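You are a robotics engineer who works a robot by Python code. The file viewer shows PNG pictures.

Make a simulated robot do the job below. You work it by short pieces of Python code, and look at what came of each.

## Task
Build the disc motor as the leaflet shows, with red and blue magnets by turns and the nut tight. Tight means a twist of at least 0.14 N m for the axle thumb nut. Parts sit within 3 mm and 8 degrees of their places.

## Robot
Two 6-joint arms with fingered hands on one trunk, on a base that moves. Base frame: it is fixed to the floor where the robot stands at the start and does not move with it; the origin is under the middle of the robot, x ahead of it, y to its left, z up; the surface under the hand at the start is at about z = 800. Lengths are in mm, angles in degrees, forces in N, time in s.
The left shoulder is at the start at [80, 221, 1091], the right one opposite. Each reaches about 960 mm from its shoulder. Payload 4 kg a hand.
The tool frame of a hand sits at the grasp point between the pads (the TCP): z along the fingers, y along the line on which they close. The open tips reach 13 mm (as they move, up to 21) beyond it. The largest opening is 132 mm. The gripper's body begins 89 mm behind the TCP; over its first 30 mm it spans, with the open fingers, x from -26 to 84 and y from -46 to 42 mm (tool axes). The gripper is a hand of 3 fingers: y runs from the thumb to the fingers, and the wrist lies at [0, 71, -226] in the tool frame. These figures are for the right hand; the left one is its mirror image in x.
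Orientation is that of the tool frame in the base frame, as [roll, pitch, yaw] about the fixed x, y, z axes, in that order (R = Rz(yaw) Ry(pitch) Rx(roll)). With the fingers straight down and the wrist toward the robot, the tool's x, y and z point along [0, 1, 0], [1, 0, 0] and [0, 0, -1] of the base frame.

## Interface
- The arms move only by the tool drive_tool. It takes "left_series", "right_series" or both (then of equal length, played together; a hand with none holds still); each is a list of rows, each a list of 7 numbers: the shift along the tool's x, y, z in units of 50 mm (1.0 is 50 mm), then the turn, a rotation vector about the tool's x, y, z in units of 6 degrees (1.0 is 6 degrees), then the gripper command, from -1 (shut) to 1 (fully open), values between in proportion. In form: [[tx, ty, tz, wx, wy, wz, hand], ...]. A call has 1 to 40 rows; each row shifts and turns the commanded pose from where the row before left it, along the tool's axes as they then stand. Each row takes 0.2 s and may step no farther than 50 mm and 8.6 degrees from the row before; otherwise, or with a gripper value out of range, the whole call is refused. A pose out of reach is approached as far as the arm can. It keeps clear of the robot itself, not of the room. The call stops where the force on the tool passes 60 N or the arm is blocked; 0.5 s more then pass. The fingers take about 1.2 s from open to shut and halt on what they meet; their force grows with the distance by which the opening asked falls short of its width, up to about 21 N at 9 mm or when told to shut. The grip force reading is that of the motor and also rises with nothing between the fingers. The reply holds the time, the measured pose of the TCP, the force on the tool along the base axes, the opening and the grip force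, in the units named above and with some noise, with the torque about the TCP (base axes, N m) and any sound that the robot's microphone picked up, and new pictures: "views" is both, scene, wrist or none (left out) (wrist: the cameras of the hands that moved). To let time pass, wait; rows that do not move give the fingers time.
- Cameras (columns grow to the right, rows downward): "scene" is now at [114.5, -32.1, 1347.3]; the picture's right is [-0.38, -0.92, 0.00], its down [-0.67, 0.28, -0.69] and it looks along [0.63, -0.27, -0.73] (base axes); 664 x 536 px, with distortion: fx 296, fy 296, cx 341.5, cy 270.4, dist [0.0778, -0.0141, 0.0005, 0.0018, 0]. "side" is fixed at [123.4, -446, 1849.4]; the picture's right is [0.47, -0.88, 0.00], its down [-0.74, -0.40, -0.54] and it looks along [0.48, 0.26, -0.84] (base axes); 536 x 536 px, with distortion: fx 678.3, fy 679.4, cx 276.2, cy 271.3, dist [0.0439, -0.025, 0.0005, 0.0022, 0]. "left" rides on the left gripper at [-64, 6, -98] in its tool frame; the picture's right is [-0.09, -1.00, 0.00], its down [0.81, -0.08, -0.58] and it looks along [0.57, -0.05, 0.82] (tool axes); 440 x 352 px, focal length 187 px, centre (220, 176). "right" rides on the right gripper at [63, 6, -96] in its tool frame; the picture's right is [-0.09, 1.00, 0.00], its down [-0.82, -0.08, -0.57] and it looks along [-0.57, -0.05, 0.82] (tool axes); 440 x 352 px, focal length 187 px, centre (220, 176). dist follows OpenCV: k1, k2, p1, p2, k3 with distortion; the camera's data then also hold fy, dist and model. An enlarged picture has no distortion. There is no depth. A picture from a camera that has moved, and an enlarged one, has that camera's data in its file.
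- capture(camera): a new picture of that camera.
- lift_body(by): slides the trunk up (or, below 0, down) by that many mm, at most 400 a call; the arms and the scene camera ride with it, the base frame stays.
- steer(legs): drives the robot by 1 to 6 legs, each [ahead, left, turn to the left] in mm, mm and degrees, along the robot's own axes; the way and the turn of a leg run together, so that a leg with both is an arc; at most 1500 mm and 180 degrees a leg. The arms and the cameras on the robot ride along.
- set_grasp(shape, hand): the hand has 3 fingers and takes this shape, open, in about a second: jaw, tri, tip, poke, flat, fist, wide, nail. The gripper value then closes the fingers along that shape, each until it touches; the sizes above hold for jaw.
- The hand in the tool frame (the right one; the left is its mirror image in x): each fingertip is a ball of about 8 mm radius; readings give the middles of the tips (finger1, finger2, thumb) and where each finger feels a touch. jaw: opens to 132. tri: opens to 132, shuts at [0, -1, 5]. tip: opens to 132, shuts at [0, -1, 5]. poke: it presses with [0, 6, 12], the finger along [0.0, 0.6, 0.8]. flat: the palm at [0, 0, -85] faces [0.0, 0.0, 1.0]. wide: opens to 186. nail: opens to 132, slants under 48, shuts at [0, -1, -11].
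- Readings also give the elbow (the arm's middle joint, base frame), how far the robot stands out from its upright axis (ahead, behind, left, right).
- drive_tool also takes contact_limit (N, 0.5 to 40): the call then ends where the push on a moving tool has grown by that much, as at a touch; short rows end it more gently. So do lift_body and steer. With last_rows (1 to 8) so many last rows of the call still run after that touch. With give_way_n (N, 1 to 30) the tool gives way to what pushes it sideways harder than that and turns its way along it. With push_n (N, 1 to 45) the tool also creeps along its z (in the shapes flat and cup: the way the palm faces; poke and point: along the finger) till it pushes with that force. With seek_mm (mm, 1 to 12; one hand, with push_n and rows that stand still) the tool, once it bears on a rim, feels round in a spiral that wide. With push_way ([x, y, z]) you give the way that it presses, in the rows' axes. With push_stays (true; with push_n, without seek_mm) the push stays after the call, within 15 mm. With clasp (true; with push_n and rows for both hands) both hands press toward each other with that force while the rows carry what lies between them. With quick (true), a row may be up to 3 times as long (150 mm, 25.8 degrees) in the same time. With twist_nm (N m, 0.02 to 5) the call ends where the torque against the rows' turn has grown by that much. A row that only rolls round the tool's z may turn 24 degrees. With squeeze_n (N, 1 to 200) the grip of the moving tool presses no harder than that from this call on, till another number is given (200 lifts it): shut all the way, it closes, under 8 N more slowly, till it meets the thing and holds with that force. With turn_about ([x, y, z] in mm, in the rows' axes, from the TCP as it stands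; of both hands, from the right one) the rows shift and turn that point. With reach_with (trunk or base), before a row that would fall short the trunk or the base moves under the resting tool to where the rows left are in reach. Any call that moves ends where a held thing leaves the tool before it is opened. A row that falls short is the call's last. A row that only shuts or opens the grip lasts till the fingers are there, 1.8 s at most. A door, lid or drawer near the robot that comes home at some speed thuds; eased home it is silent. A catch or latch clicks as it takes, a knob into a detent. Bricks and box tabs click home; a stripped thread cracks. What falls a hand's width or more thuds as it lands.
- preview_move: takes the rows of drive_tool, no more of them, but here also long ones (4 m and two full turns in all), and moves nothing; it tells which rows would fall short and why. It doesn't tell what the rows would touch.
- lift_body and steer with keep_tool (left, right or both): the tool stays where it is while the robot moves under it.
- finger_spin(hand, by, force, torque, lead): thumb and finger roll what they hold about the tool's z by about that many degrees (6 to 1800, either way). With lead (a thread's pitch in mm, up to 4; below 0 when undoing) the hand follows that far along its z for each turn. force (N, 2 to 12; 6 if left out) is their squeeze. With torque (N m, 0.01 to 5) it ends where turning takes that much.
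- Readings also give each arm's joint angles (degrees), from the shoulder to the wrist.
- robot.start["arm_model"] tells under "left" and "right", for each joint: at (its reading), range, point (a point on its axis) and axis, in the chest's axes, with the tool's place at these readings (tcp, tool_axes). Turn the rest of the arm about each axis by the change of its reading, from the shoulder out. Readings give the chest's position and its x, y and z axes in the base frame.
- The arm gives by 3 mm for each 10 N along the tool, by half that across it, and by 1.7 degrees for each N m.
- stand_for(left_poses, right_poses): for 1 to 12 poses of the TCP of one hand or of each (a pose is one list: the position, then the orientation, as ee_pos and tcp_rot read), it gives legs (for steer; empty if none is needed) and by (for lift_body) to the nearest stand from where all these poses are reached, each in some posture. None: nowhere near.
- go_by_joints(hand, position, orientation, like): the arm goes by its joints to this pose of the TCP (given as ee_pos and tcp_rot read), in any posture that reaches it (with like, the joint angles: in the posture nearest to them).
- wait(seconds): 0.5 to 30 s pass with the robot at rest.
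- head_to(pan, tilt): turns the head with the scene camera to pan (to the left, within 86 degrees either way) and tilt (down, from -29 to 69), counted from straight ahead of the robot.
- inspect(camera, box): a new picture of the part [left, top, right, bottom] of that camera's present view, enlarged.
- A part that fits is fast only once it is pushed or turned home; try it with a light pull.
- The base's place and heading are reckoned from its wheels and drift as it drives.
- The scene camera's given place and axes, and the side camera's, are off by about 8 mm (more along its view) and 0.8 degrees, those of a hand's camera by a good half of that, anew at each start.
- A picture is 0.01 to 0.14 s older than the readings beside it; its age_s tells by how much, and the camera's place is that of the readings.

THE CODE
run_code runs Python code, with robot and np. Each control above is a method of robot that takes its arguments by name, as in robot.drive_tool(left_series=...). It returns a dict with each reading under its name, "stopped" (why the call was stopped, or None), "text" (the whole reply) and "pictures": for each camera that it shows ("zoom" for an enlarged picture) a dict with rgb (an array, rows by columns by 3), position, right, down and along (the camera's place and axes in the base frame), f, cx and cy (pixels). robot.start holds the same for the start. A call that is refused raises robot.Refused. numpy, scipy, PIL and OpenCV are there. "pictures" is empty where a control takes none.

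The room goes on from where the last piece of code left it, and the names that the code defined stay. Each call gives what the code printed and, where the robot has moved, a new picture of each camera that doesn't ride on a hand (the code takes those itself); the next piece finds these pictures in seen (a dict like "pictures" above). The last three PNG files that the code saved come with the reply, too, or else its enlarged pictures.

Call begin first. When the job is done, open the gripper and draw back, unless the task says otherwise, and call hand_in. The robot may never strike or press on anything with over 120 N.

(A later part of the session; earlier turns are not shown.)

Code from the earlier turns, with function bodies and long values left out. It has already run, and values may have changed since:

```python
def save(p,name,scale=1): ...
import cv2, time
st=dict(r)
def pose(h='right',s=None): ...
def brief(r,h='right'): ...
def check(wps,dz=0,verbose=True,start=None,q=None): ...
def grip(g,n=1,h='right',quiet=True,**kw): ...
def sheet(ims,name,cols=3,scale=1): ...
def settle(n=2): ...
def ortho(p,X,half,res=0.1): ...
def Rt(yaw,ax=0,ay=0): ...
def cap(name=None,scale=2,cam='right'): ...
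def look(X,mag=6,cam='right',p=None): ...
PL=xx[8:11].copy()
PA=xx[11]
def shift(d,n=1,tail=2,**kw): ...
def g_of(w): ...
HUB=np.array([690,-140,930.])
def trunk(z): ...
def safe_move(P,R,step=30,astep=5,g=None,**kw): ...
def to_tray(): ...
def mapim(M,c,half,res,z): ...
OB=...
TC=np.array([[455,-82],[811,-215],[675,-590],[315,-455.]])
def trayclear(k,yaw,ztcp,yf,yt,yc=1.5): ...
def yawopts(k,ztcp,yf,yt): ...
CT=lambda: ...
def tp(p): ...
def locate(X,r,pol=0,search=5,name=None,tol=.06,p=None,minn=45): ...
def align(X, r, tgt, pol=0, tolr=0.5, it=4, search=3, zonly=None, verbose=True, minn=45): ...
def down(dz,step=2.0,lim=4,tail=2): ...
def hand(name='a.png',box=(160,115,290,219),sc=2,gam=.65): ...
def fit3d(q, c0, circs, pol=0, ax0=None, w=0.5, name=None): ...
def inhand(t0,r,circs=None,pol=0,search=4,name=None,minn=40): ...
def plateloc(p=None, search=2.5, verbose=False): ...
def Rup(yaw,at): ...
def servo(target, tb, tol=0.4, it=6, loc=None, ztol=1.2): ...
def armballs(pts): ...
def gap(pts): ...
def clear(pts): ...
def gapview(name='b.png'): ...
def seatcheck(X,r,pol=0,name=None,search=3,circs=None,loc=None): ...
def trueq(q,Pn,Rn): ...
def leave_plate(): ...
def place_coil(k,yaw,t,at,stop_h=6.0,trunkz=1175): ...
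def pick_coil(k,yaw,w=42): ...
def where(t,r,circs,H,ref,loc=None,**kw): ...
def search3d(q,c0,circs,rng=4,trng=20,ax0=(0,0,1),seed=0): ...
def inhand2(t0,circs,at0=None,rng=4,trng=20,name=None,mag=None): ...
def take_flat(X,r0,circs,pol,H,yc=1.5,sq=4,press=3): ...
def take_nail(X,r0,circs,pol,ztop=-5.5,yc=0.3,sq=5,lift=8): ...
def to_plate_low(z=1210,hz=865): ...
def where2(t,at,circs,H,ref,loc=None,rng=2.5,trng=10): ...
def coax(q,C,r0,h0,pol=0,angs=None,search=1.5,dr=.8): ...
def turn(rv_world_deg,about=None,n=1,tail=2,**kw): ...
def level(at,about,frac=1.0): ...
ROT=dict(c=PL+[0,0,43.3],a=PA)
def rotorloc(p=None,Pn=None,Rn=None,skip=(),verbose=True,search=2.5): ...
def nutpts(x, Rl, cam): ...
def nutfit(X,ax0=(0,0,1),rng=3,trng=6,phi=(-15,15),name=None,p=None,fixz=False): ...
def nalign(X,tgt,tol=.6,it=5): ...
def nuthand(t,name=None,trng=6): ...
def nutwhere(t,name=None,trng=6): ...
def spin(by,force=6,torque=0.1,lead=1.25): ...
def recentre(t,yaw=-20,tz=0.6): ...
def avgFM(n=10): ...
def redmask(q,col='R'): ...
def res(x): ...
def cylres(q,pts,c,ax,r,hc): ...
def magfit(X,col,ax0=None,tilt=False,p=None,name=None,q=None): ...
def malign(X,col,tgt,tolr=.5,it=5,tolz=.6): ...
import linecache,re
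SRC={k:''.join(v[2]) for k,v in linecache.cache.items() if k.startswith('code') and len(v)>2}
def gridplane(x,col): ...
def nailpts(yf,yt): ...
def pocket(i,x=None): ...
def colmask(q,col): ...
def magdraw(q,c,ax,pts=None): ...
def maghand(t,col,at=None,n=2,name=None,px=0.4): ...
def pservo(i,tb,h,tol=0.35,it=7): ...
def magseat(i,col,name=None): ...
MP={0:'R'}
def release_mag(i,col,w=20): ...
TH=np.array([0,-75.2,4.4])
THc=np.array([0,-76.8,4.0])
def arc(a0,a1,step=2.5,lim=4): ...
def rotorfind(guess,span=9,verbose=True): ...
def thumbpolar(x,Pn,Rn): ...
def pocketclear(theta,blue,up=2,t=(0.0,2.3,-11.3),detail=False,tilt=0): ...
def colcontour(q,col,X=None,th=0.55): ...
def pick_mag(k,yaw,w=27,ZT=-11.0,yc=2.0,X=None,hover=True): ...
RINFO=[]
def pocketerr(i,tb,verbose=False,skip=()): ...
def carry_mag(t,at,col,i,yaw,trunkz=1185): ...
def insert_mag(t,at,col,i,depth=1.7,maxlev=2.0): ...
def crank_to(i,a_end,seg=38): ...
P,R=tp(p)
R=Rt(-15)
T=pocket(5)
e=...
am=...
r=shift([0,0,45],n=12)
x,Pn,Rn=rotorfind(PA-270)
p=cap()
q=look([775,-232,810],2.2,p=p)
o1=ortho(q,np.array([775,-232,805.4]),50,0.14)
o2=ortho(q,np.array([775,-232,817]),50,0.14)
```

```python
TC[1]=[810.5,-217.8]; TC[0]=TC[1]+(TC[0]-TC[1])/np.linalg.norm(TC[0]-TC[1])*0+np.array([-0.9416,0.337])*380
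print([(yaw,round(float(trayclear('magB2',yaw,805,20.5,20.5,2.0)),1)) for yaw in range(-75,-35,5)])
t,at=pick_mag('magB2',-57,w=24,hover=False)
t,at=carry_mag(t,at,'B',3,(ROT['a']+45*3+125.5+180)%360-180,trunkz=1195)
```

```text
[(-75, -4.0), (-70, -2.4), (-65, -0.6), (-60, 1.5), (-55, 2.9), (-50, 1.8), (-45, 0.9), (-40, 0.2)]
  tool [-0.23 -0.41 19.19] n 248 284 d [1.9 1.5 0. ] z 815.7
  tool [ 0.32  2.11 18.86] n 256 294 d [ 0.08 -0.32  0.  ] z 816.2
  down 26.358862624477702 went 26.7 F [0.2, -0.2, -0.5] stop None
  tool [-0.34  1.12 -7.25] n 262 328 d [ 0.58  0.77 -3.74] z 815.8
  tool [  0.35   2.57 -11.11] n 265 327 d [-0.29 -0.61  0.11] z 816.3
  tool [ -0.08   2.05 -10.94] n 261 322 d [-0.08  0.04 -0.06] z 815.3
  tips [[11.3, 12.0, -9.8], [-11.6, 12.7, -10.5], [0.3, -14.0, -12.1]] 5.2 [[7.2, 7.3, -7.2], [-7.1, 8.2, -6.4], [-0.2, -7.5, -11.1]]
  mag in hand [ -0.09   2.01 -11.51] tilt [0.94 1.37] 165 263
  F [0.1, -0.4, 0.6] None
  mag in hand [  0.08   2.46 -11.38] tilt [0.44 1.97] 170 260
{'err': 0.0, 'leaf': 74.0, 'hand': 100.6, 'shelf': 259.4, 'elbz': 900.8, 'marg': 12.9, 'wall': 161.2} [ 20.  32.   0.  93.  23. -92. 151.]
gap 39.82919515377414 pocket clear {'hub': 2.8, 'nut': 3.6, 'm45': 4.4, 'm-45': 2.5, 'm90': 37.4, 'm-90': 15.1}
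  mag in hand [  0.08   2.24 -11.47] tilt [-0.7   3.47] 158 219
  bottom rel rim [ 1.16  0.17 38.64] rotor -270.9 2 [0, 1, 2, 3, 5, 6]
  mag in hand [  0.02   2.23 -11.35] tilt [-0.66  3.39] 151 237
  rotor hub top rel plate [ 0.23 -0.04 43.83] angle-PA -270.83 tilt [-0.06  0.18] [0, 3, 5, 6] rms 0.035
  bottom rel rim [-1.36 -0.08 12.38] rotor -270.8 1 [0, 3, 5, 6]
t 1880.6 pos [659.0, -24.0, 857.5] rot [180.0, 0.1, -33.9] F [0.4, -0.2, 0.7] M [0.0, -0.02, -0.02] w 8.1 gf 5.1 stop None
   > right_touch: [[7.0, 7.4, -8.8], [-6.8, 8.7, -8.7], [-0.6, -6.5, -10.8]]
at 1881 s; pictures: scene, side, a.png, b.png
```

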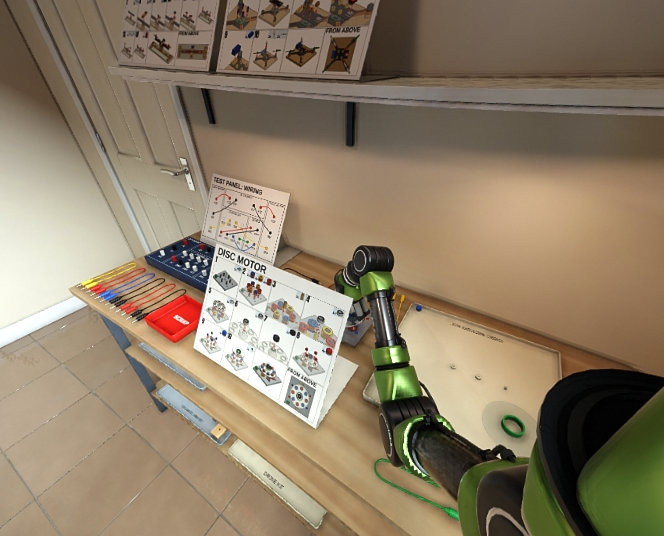

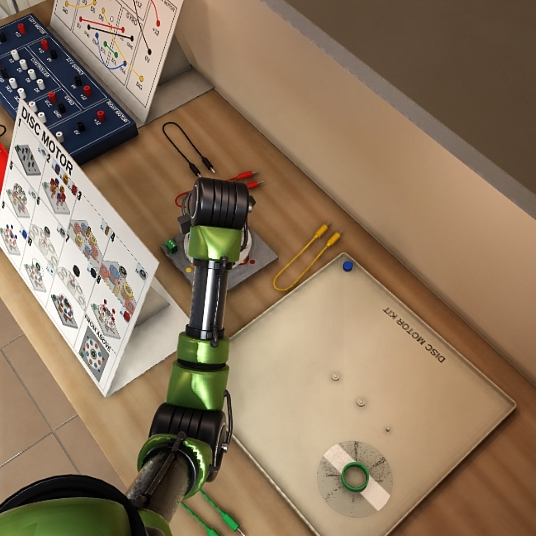

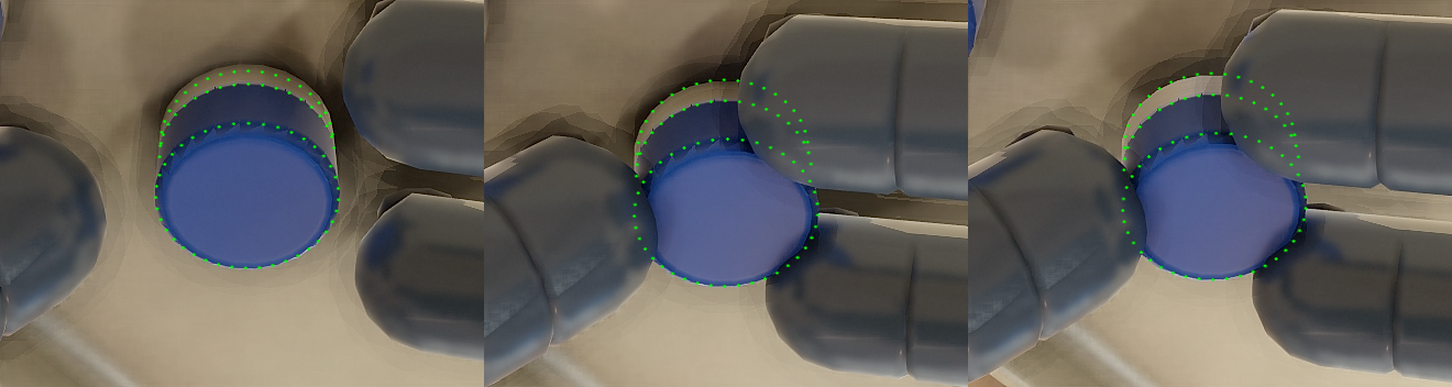

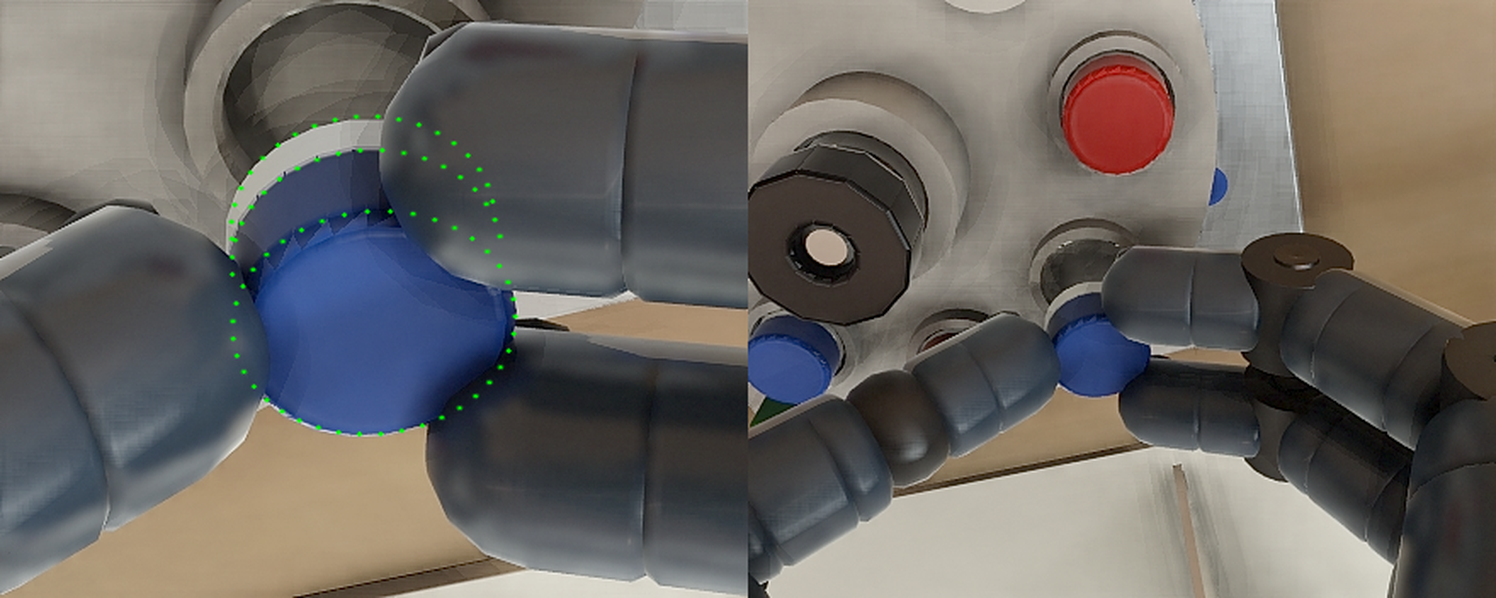

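```python
e,F=insert_mag(t,at,'B',3); brief(st)
if e[2]<-1.2 and np.linalg.norm(e[:2])<1.0: release_mag(3,'B',w=17)
for k,s_ in SRC.items():
    if re.search(r'\bth_\b',s_): print('#',k); print(s_[:1500])
```

```text
bottom rel rim [-0.92  0.78 12.79] rotor -270.7 1 [0, 3, 4, 5, 6, 7]
  mag in hand [ -0.03   2.24 -11.26] tilt [-0.51  3.72] 147 231
  bottom rel rim [-0.41 -0.79  4.14] rotor -270.9 1 [0, 4, 5, 6, 7]
  bottom rel rim [-0.01  0.2   1.51] rotor -270.8 1 [0, 4, 5, 6]
  mag in hand [ -0.08   2.25 -11.15] tilt [-0.14  3.82] 149 233
  bottom rel rim [-0.55  0.02  0.79] rotor -270.9 1 [0, 4, 5, 6]
  step 0 F [ 0.19 -0.14  0.13]
  mag in hand [ -0.1    2.24 -11.14] tilt [-0.32  3.89] 144 225
  bottom rel rim [ 0.14 -0.09 -1.  ] rotor -270.9 1 [0, 4, 5, 6, 7]
  step 1 F [-0.12 -0.48 -0.24]
  mag in hand [ -0.14   2.2  -11.1 ] tilt [-0.16  3.22] 139 220
  bottom rel rim [ 0.08 -0.17 -2.42] rotor -271.2 1 [0, 4, 5, 6, 7]
  step 2 F [0.1  0.18 0.07]
t 1885.9 pos [661.5, -24.3, 842.7] rot [178.4, 0.2, -34.0] F [0.1, 0.4, -0.5] M [0.03, -0.01, -0.02] w 8.1 gf 4.8 stop None
   > right_touch: [[6.6, 7.1, -9.4], [-6.7, 8.4, -8.1], [-0.5, -7.0, -11.0]]
  F [-0.6, -0.6, 0.7]
  seat 3 B top rel rim [-0.1   0.07  6.6 ] free fit [-0.08  0.06  6.78] tilt [-0.87  0.63] 236 295 rotor -271.2 ['Yf', 'Rr']
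# code99

r=upd(robot.set_grasp(shape='tip',hand='right')); G['right']=1; r=grip(g_of(120),2); th_=np.array([0,-69,3.7]); print(r['right_fingertips'])
R=Rt(-100,-7,0); print('finger rise',(R@np.array([0,138,0]))[2])
if (R@np.array([0,1,0]))[2]<0: R=Rt(-100,7,0)
safe_move(X+[0,0,30]-R@th_,R,step=10,astep=3); settle()
th_=np.mean([settle(1)['right_fingertips'][2] for i in range(2)],0); print(th_)
L=locate(X,9.23,1,5); print(L['t'],L['n'],'thumb rel bearing',L['P']+L['R']@th_-L['c'])
hand('a.png',box=(20,60,260,252))

# code105

shift([0,0,22],n=4)
r=upd(robot.set_grasp(shape='tip',hand='right')); G['right']=1; r=grip(g_of(120),2)
U3=np.r_[u_,0]; N3=np.r_[nW,0]
R=Rt(-102,-7,0)
if (R@np.array([0,1,0]))[2]<0: R=Rt(-102,7,0)
goal=U3*22-N3*5.3
safe_move(X+goal+[0,0,24]-R@th_,R,step=10,astep=3); settle()
for i in range(5):
    L=locate(X,9.23,1,4); rel=L['P']+L['R']@th_-L['c']; d=goal-rel; d[2]=0; print(rel,d)
    if np.linalg.norm(d)<.6: break
    shift(d)
r=down(rel[2]-2.5,1.5,lim=2.5); brief(r)
L=locate(X,9.23,1,4); rel=L['P']+L['R']@th_-L['c']; print(rel@U3,rel@N3,rel[2]); hand('a.png',box=(20,80,220,240))
at 1892 s; pictures: scene, side, a.png, b.png
```

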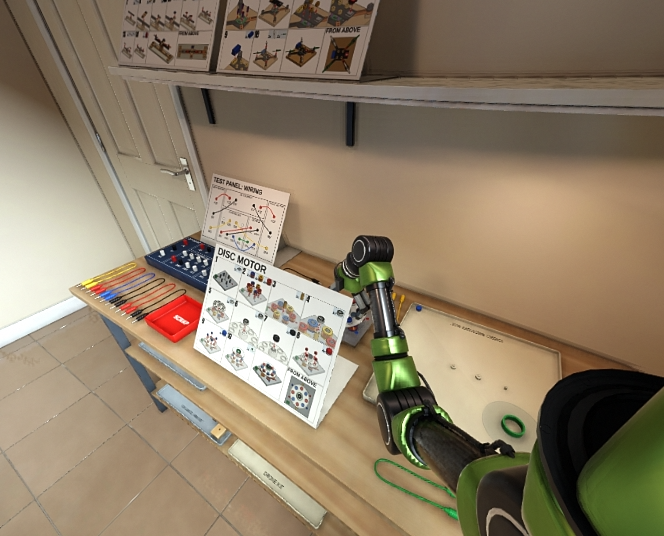

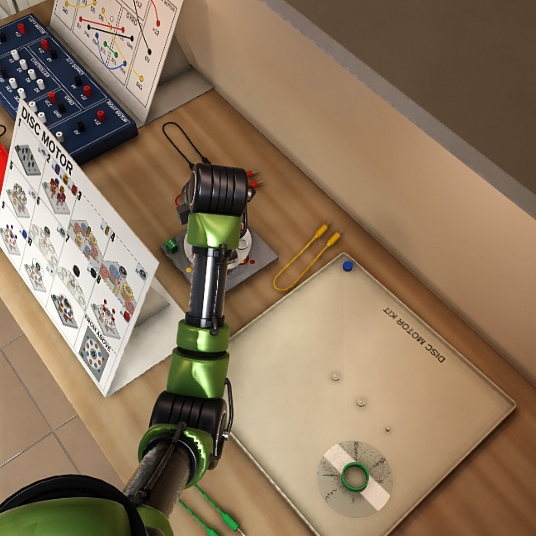

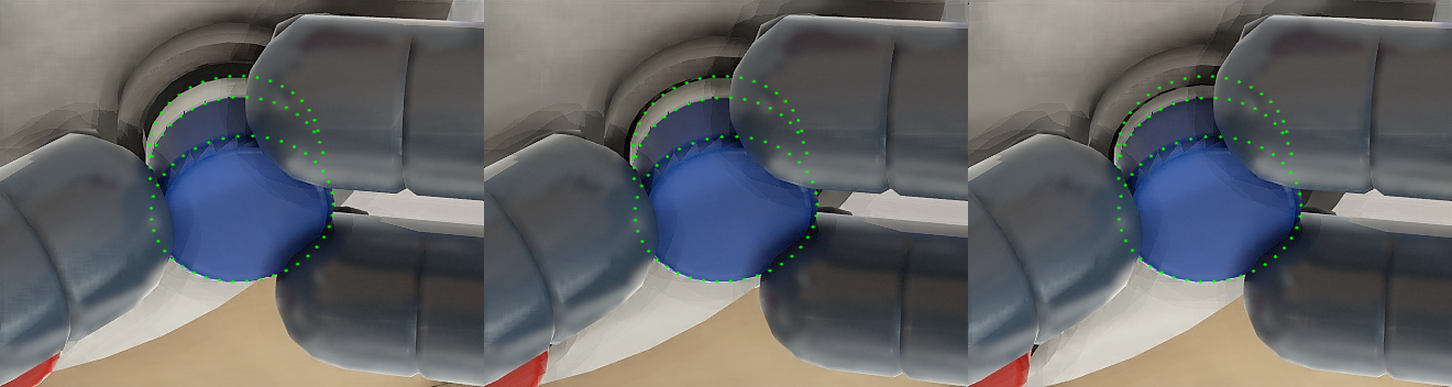

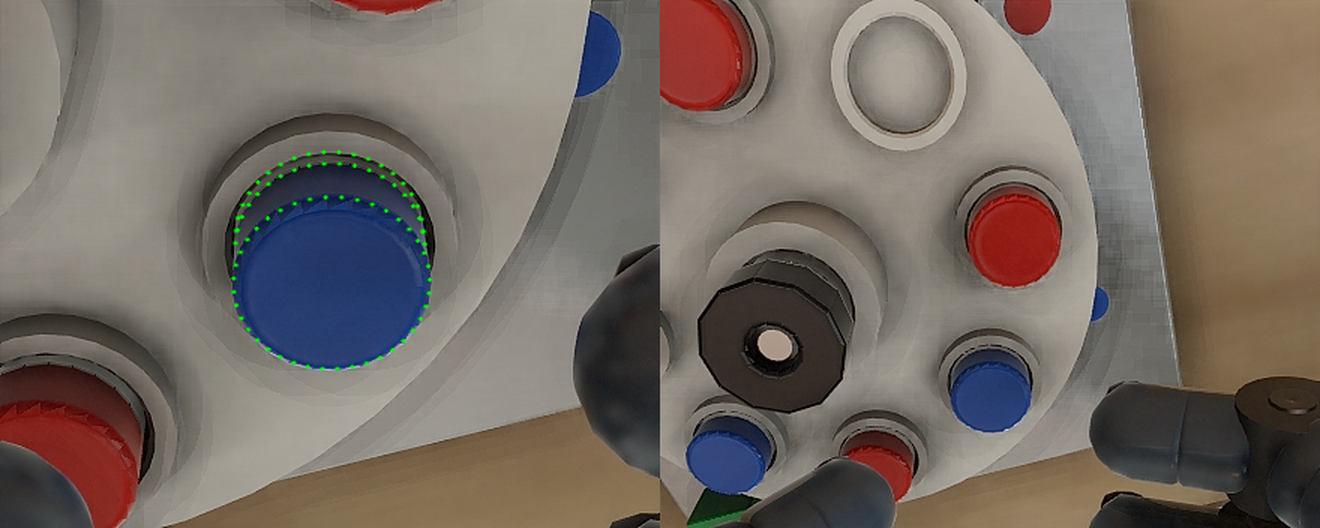

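```python
ROT['a']=PA-271.2
P,R=pose(); safe_move([P[0],P[1]-10,900],Rt(-25),step=10,astep=3)
to_tray(); r=grip(g_of(120),3); r=settle(3)
th_=np.mean([settle(1)['right_fingertips'][2] for i in range(4)],0); print(th_)
NA=np.array([-0.337,-0.9416,0]); NB=np.array([-0.935,0.354,0]); CI=np.array([806.7,-219.6,0])
ab=lambda X: np.array([(X-CI)@NA,(X-CI)@NB,X[2]])
R=Rt(-58,-5,0)
if (R@np.array([0,1,0]))[2]<0: R=Rt(-58,5,0)
XB=np.array([*OB['magB1'][:2],816.0]); goal=-NA*14.6-NB*6.0
check([(XB+goal+[0,0,60]-R@th_,R),(XB+goal+[0,0,2]-R@th_,R),(XB+goal+NA*30+NB*12-R@th_,R)])
safe_move(XB+goal+[0,0,65]-R@th_,R,step=20); safe_move(XB+goal+[0,0,24]-R@th_,R,step=10); settle(3)
def thumbrel(X):
    L=magfit(X,'B'); W=L['P']+L['R']@th_; rel=W-L['c']; print('  mag ab',ab(L['c']),'thumb rel a,b,z',np.array([rel@NA,rel@NB,rel[2]]),'dist',np.linalg.norm(rel[:2]).round(1),L['n'],L['N']); return L,rel
for i in range(4):
    L,rel=thumbrel(XB); d=goal-rel; d[2]=0
    if np.linalg.norm(d)<.6: break
    shift(d)
hand('a.png',box=(30,80,210,224))
```

```text
[  0.  -69.1   3.7]
{'err': 0.0, 'leaf': 195.0, 'hand': 193.5, 'shelf': 227.5, 'elbz': 1076.0, 'marg': 28.4, 'wall': 43.9} [ 45.  29.   0.  64.  23. -66. 138.]
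  mag ab [ 23.16  14.13 814.79] thumb rel a,b,z [-14.93  -4.43  24.38] dist 15.7 238 275
  mag ab [ 23.54  14.62 815.25] thumb rel a,b,z [-14.78  -5.49  24.55] dist 15.9 241 274
at 1907 s; pictures: scene, side, a.png
```

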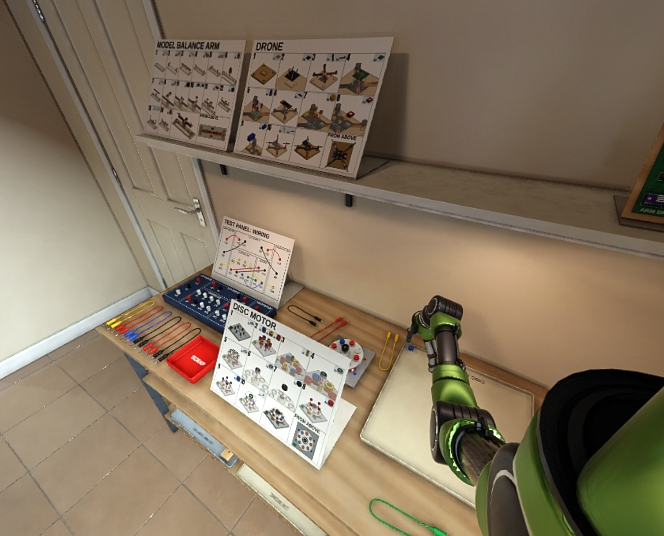

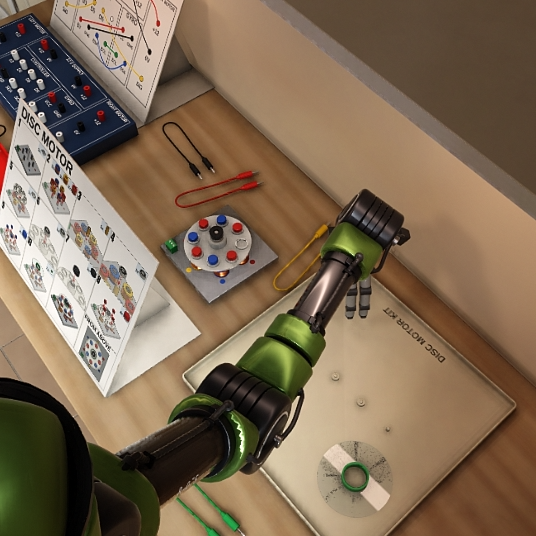

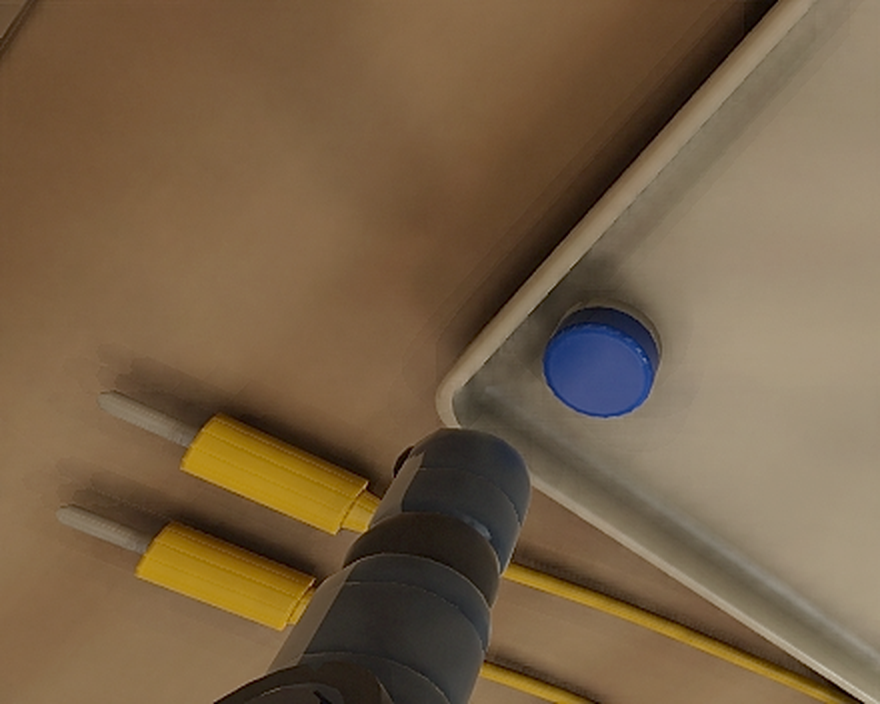

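```python
r=shift([0,0,-(rel[2]-10)],n=6); L,rel=thumbrel(XB)
for k in range(7):
    d=(goal-rel)*.6; d[2]=-1.1
    r=shift(d,n=1,tail=3); F=np.array(r.get('right_mean force')); L,rel=thumbrel(L['c']); print('   F',F,r.get('right_touch'))
    if F[2]>0.6 or r.get('right_touch') or rel[2]<3.5: break
hand('a.png',box=(50,100,180,204))
```

```text
mag ab [ 23.22  14.11 815.54] thumb rel a,b,z [-13.74  -6.21   9.15] dist 15.2 270 310
  mag ab [ 23.21  14.27 815.5 ] thumb rel a,b,z [-14.01  -5.97   8.74] dist 15.3 260 302
   F [-0.06 -0.5   0.86] [None, None, [4.5, -76.8, 11.7]]
at 1910 s; pictures: scene, side, a.png
```

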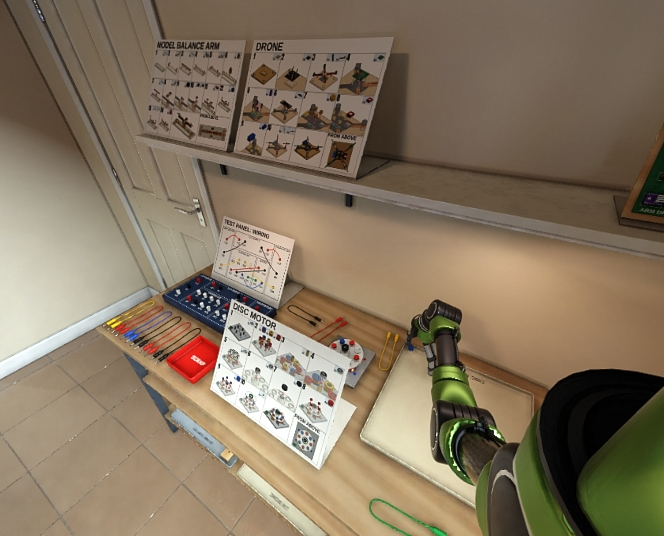

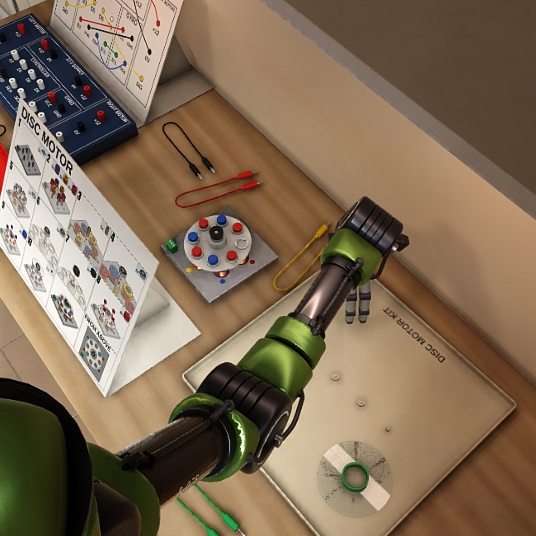

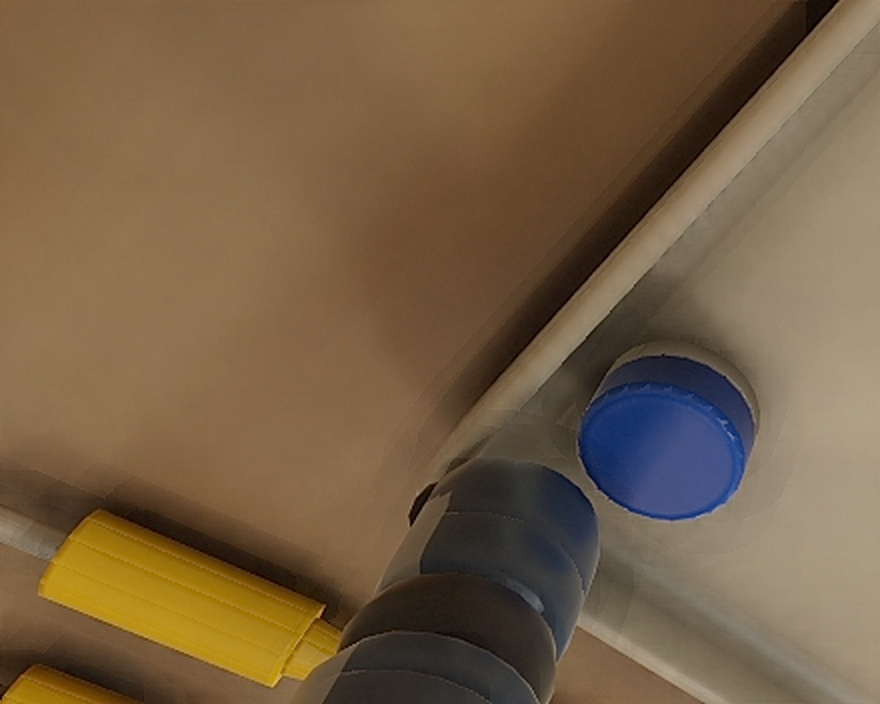

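```python
goal=-NA*13.6-NB*4.9
r=shift(NA*0.4+NB*1.2+[0,0,0.3],n=1,tail=2); L,rel=thumbrel(L['c'])
for k in range(4):
    d=(goal-rel)*.6; d[2]=-0.8
    r=shift(d,n=1,tail=3); F=np.array(r.get('right_mean force')); L,rel=thumbrel(L['c']); print('   F',F,r.get('right_touch'))
    if F[2]>0.6 or r.get('right_touch') or rel[2]<6.8: break
for k in range(3):
    u=-rel*[1,1,0]; u/=np.linalg.norm(u)
    r=shift(u*2.5,n=2,tail=3); F=np.array(r.get('right_mean force')); L,rel=thumbrel(L['c']+u*2); print('   push F',F,r.get('right_touch'))
    if np.linalg.norm(F)>2.5: break
hand('a.png',box=(50,100,180,204))
```

```text
mag ab [ 22.77  14.32 814.82] thumb rel a,b,z [-13.37  -4.8    8.24] dist 14.3 243 288
  mag ab [ 23.77  15.48 814.98] thumb rel a,b,z [-13.6   -4.58   7.66] dist 14.4 262 311
   F [-0.18  0.    0.11] None
  mag ab [ 22.66  14.32 814.94] thumb rel a,b,z [-13.92  -4.21   6.88] dist 14.6 253 297
   F [ 0.15 -0.11  0.27] None
  mag ab [ 22.38  13.81 814.66] thumb rel a,b,z [-13.82  -4.68   6.34] dist 14.7 243 283
   F [-0.77  0.21  0.57] [None, None, [2.9, -70.6, 10.0]]
  mag ab [ 25.95  14.6  815.68] thumb rel a,b,z [-14.16  -5.     6.32] dist 15.1 257 313
   push F [-0.21 -0.03 -0.22] None
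  mag ab [ 26.85  15.24 815.68] thumb rel a,b,z [-13.47  -4.23   6.73] dist 14.2 240 285
   push F [0.02 0.16 0.01] None
  mag ab [ 28.27  15.51 814.81] thumb rel a,b,z [-12.83  -4.19   6.43] dist 13.6 232 275
   push F [0.08 0.5  1.1 ] [None, None, [1.7, -64.8, 10.5]]
at 1917 s; pictures: scene, side, a.png
```

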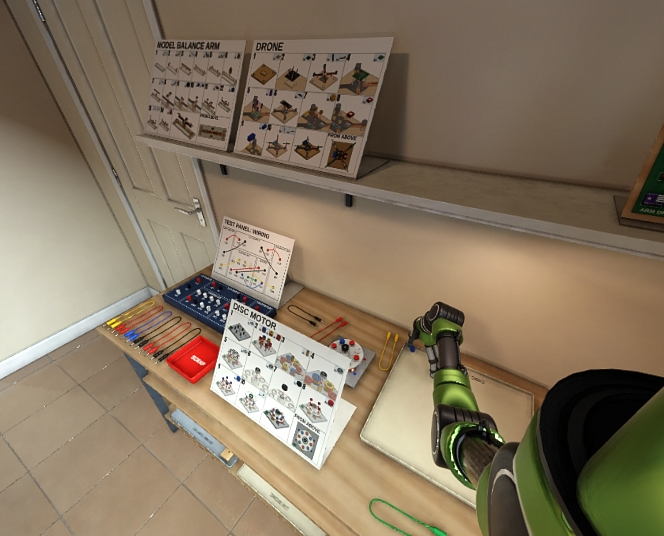

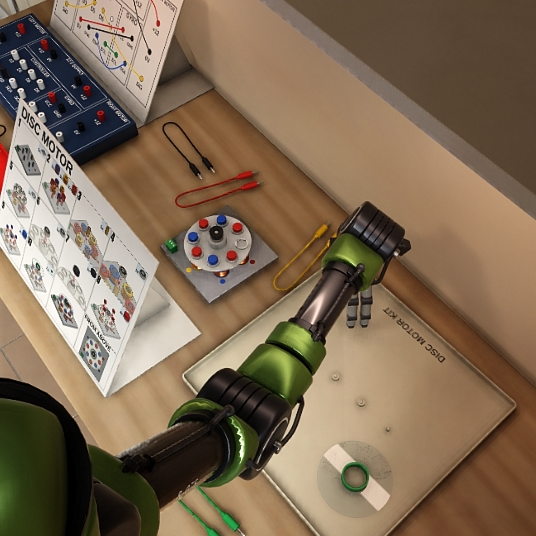

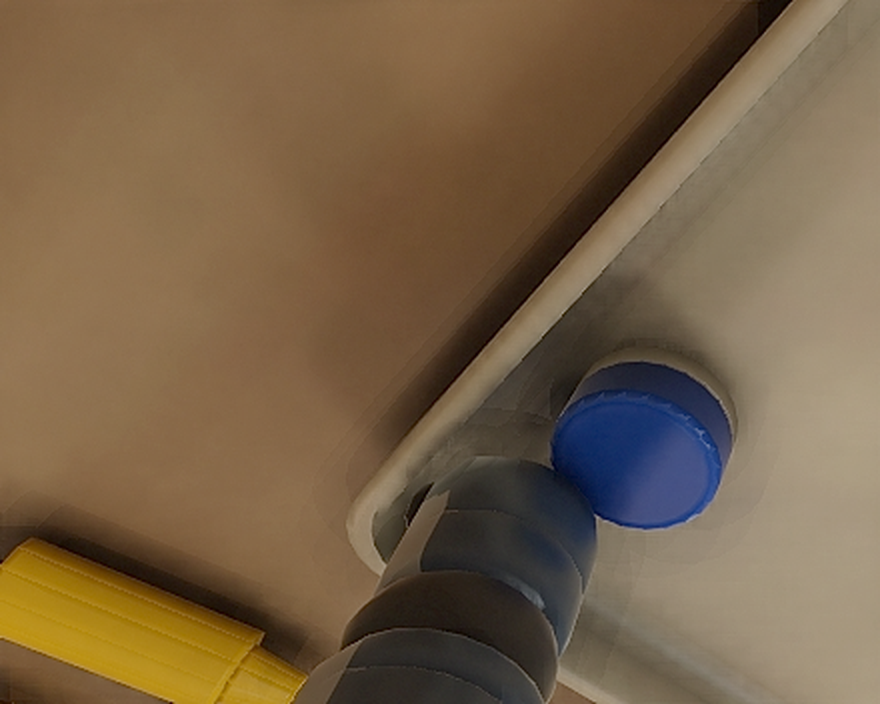

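```python
def thumb_ab(L,rel): return ab(L['c']+rel)
goal=-NA*16.6-NB*5.0
r=shift((goal-rel)*[1,1,0]+[0,0,.3],n=2,tail=2); L,rel=thumbrel(L['c'])
for k in range(5):
    d=(goal-rel)*.6; d[2]=-1.1
    r=shift(d,n=1,tail=3); F=np.array(r.get('right_mean force')); L,rel=thumbrel(L['c']); print('   F',F,r.get('right_touch'))
    if F[2]>0.6 or r.get('right_touch') or rel[2]<2.0: break
for k in range(6):
    u=-rel*[1,1,0]; u/=np.linalg.norm(u)
    d=u*3.0; tb_=thumb_ab(L,rel)
    d=d-NB*np.clip((tb_[1]+d@NB)-11.0,0,1.0)*(u@NB<0.75)
    r=shift(d,n=2,tail=3); F=np.array(r.get('right_mean force')); L,rel=thumbrel(L['c']+u*2); print('   push F',F,r.get('right_touch'))
    if np.linalg.norm(F)>2.5: break
hand('a.png',box=(50,100,180,204))
```

```text
mag ab [ 30.03  15.15 815.19] thumb rel a,b,z [-16.21  -4.86   5.96] dist 17.0 262 306
  mag ab [ 28.62  15.09 815.4 ] thumb rel a,b,z [-16.14  -4.62   4.49] dist 16.9 266 320
   F [ 0.03 -0.1  -0.25] None
  mag ab [ 28.05  15.3  815.66] thumb rel a,b,z [-17.01  -5.2    3.69] dist 17.9 263 310
   F [0.15 0.23 0.32] None
  mag ab [ 30.03  16.9  814.2 ] thumb rel a,b,z [-16.48  -4.8    3.08] dist 17.2 247 303
   F [-0.02  0.13  0.34] None
  mag ab [ 29.37  17.   815.79] thumb rel a,b,z [-17.13  -4.6    1.28] dist 17.8 230 297
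   F [0.18 0.34 0.35] None
  mag ab [ 33.11  16.23 815.76] thumb rel a,b,z [-17.04  -5.15   1.44] dist 17.9 230 292
   push F [ 0.34 -0.03  0.04] None
  mag ab [ 36.02  17.21 816.28] thumb rel a,b,z [-16.75  -5.58   1.03] dist 17.8 228 294
   push F [ 0.    0.02 -0.08] None
  mag ab [ 36.71  18.04 815.29] thumb rel a,b,z [-16.65  -6.01   1.47] dist 17.8 247 301
   push F [-0.17  0.01  0.07] None
  mag ab [ 39.83  18.74 815.61] thumb rel a,b,z [-16.21  -6.88   1.17] dist 17.7 243 305
   push F [ 0.09 -0.11  0.37] None
  mag ab [ 43.45  18.5  815.7 ] thumb rel a,b,z [-15.76  -7.9    0.68] dist 17.8 255 286
   push F [0.14 0.17 0.36] None
  mag ab [ 44.88  19.47 816.01] thumb rel a,b,z [-15.74  -8.24   0.94] dist 17.9 276 307
   push F [ 0.24 -0.03 -0.11] None
at 1928 s; pictures: scene, side, a.png
```

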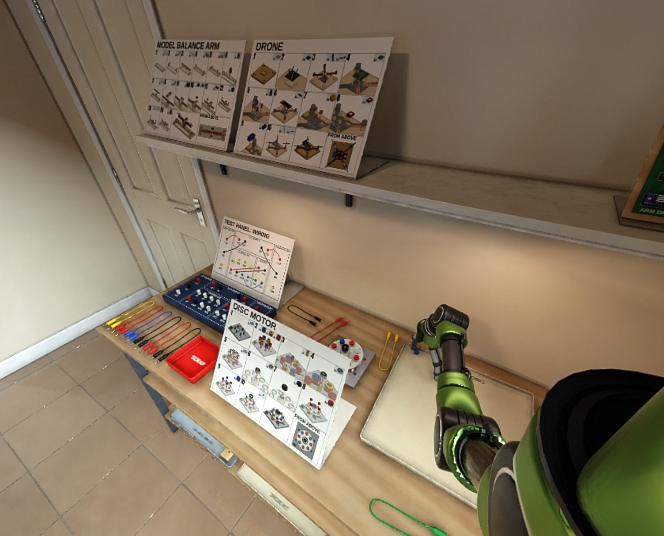

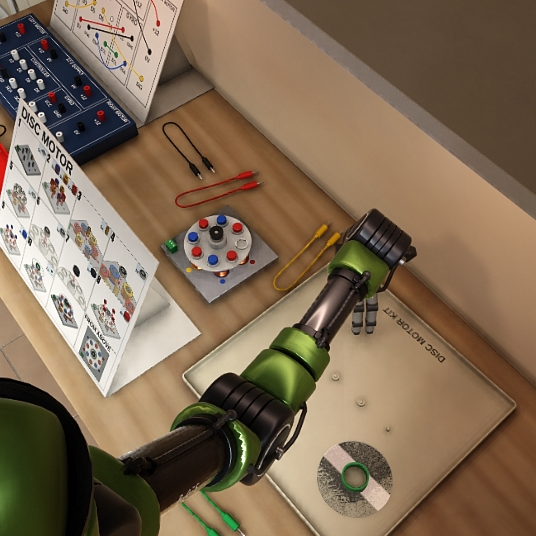

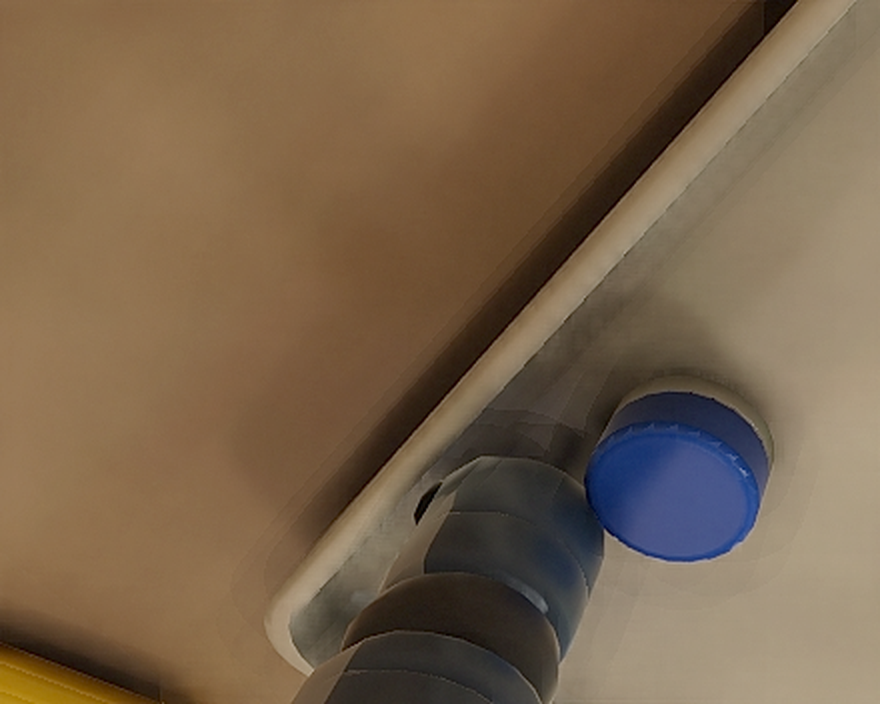

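```python
for k in range(20):
    u=-rel*[1,1,0]; u/=np.linalg.norm(u); tb_=thumb_ab(L,rel)
    if u@NB<0.8: d=NA*3.5+NB*np.clip(11.0-tb_[1],-1,1)*.7
    else: d=u*3.5+NA*(u@NA-0.45)*2
    d=d+[0,0,np.clip(1.0-rel[2],-.5,.5)*(abs(rel[2]-1)>.6)]
    r=shift(d,n=2,tail=2); F=np.array(r.get('right_mean force',r['right_ft_force'])); L,rel=thumbrel(L['c']+u*2)
    if np.linalg.norm(F)>2.5 or ab(L['c'])[1]>42: print(F); break
u=-rel*[1,1,0]; u/=np.linalg.norm(u); shift(-u*2,n=1); shift([0,0,30],n=6)
L=magfit(L['c'],'B',tilt=True,name='b.png'); print(L['c'],ab(L['c']),np.degrees(L['ax'][:2])); OB['magB1'][:2]=[float(v) for v in L['c'][:2]]
hand('a.png',box=(30,80,210,224)); yawopts('magB1',805,20.5,20.5)
```

```text
mag ab [ 48.2   20.17 815.64] thumb rel a,b,z [-15.15  -9.32   0.64] dist 17.9 269 300
  mag ab [ 50.8   21.38 815.87] thumb rel a,b,z [-14.54 -10.01   1.18] dist 17.8 272 300
  mag ab [ 52.05  22.24 816.16] thumb rel a,b,z [-13.7  -10.83   2.06] dist 17.6 270 302
  mag ab [ 56.73  23.76 816.09] thumb rel a,b,z [-12.48 -12.32   0.74] dist 17.7 265 297
  mag ab [ 58.64  24.46 816.88] thumb rel a,b,z [-10.66 -13.85   1.35] dist 17.6 266 299
  mag ab [ 60.18  23.64 816.31] thumb rel a,b,z [ -9.05 -14.85   1.51] dist 17.5 255 306
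  mag ab [ 62.4   29.93 816.71] thumb rel a,b,z [ -8.99 -14.9    1.47] dist 17.5 251 302
  mag ab [ 63.56  31.24 816.35] thumb rel a,b,z [ -9.26 -14.83   0.6 ] dist 17.6 256 299
  mag ab [ 65.61  35.23 814.99] thumb rel a,b,z [ -9.2  -14.85   1.06] dist 17.6 257 302
  mag ab [ 68.08  38.46 815.74] thumb rel a,b,z [ -9.04 -14.82   1.65] dist 17.5 252 302
  mag ab [ 69.24  40.51 815.09] thumb rel a,b,z [ -8.39 -15.31   0.31] dist 17.6 250 297
  mag ab [ 71.03  43.98 815.44] thumb rel a,b,z [ -8.88 -15.03   1.28] dist 17.6 260 295
[ 0.2   0.1  -0.08]
[ 739.56 -270.18  815.49] [ 70.25  44.87 815.49] [-0.    0.17]
magB1 [(-80, 8.8, 56), (-70, 11.4, 52), (-60, 15.0, 44), (-50, 19.8, 40), (-40, 21.2, 37), (-30, 19.8, 37), (-20, 19.3, 38), (-10, 18.9, 37), (0, 12.8, 38)]
at 1942 s; pictures: scene, side, b.png, a.png
```

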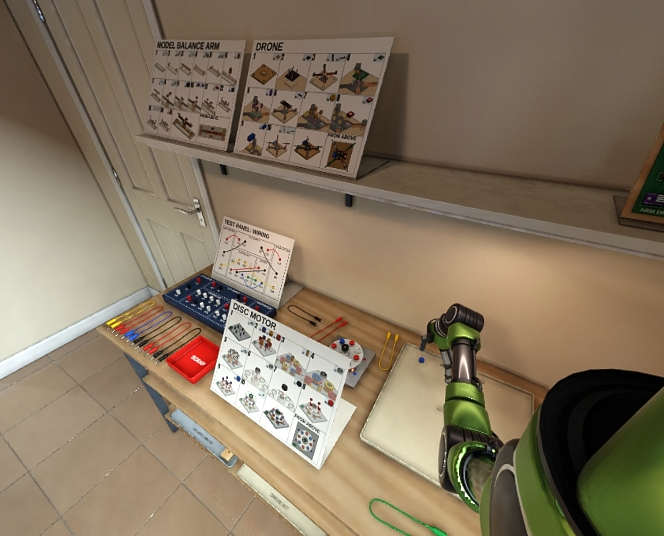

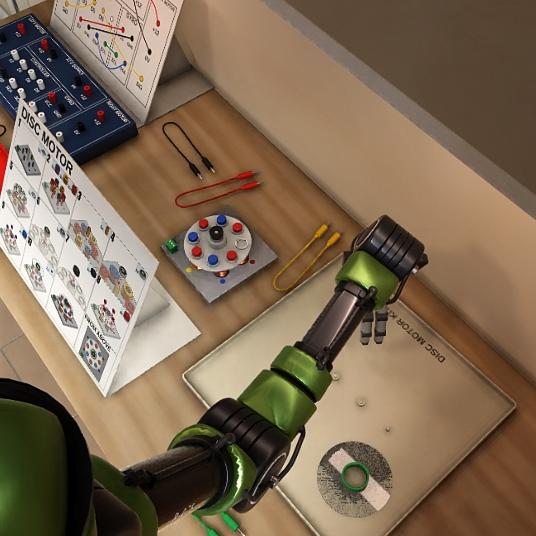

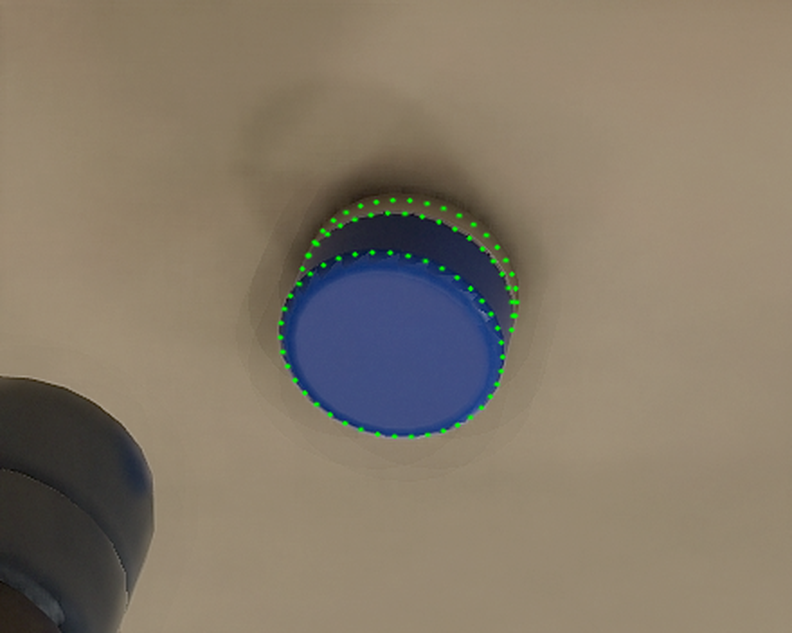

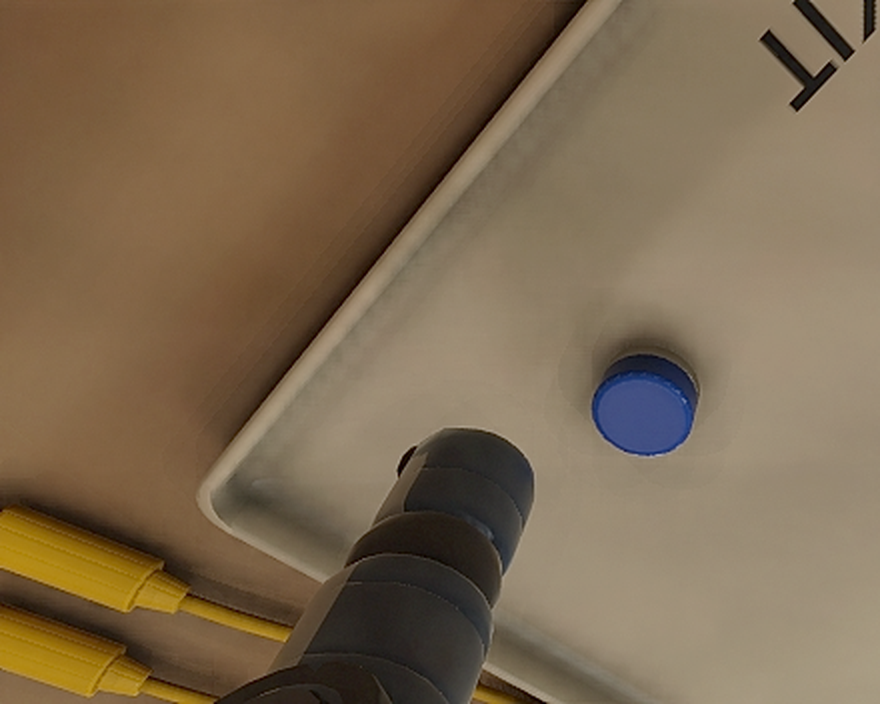

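```python
def pocketerr(i,tb,verbose=False,skip=()):
    p=cap()
    try: Pn,Rn,ks=plateloc(p)
    except AssertionError: Pn,Rn=tp(p); ks=[]
    try: x=rotorloc(p,Pn,Rn,skip=skip,verbose=verbose)
    except AssertionError:
        assert len(ks)>=2,'lost'; x=np.r_[ROT['c'],ROT['a']]; RINFO[:]=[]
    if len(RINFO)>=3: ROT['a']=x[3]
    e=Pn+Rn@tb-pocket(i,x); print('  bottom rel rim',e,'rotor',round(x[3]-PA,1),len(ks),[k for k,_ in RINFO]); return e
shift([0,0,25],n=3)
t,at=pick_mag('magB1',-55)
t,at=carry_mag(t,at,'B',5,(ROT['a']+45*5+54.5+180)%360-180,trunkz=1200)
```

```text
tool [ 0.34  0.32 19.4 ] n 247 286 d [1.57 0.69 0.  ] z 816.4
  tool [-0.29  2.63 18.56] n 251 291 d [-0.68 -0.13  0.  ] z 816.1
  down 26.058037409540958 went 28.0 F [-0.2, 0.0, -0.3] stop None
  tool [-0.33  1.85 -7.67] n 271 325 d [-0.07  0.37 -3.33] z 814.8
  tool [  0.25   1.88 -10.62] n 276 334 d [ 0.24 -0.14 -0.38] z 816.3
  tips [[12.5, 12.9, -9.7], [-12.3, 11.9, -10.1], [1.0, -13.7, -12.6]] 4.7 [[7.0, 8.2, -5.6], [-6.2, 6.3, -6.1], [0.6, -6.6, -10.1]]
  mag in hand [ 0.33  1.93 -9.91] tilt [0.6  1.42] 176 279
  F [-0.7, -0.4, -0.6] None
  mag in hand [ 0.36  2.04 -9.84] tilt [0.32 2.89] 180 286
{'err': 0.0, 'leaf': 129.0, 'hand': 163.2, 'shelf': 254.4, 'elbz': 940.8, 'marg': 11.8, 'wall': 130.9} [ 26.  42.   0.  75.  34. -94. 128.]
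gap 95.15996065368137 pocket clear {'hub': 2.8, 'nut': 3.6, 'm45': 2.5, 'm-45': 4.4, 'm90': 15.1, 'm-90': 37.4}
  mag in hand [ 0.5   1.67 -9.68] tilt [-1.65  2.84] 175 267
  bottom rel rim [ 1.27  1.53 36.04] rotor -271.1 3 [0, 5, 6, 7]
  mag in hand [ 0.57  1.69 -9.81] tilt [-1.99  2.45] 161 260
  rotor hub top rel plate [ 0.19 -0.07 43.68] angle-PA -271.13 tilt [-0.  0.] [0, 3, 6, 7] rms 0.049
  bottom rel rim [ 0.75  0.71 12.32] rotor -271.1 3 [0, 3, 6, 7]
t 1972.3 pos [718.2, -49.0, 859.1] rot [179.8, 0.2, -15.0] F [-0.3, -0.1, 0.1] M [0.04, -0.04, 0.02] w 8.6 gf 5.6 stop None
   > right_touch: [[6.4, 7.9, -5.8], [-7.1, 7.4, -5.5], [0.1, -7.1, -9.4]]
at 1972 s; pictures: scene, side, a.png, b.png
```

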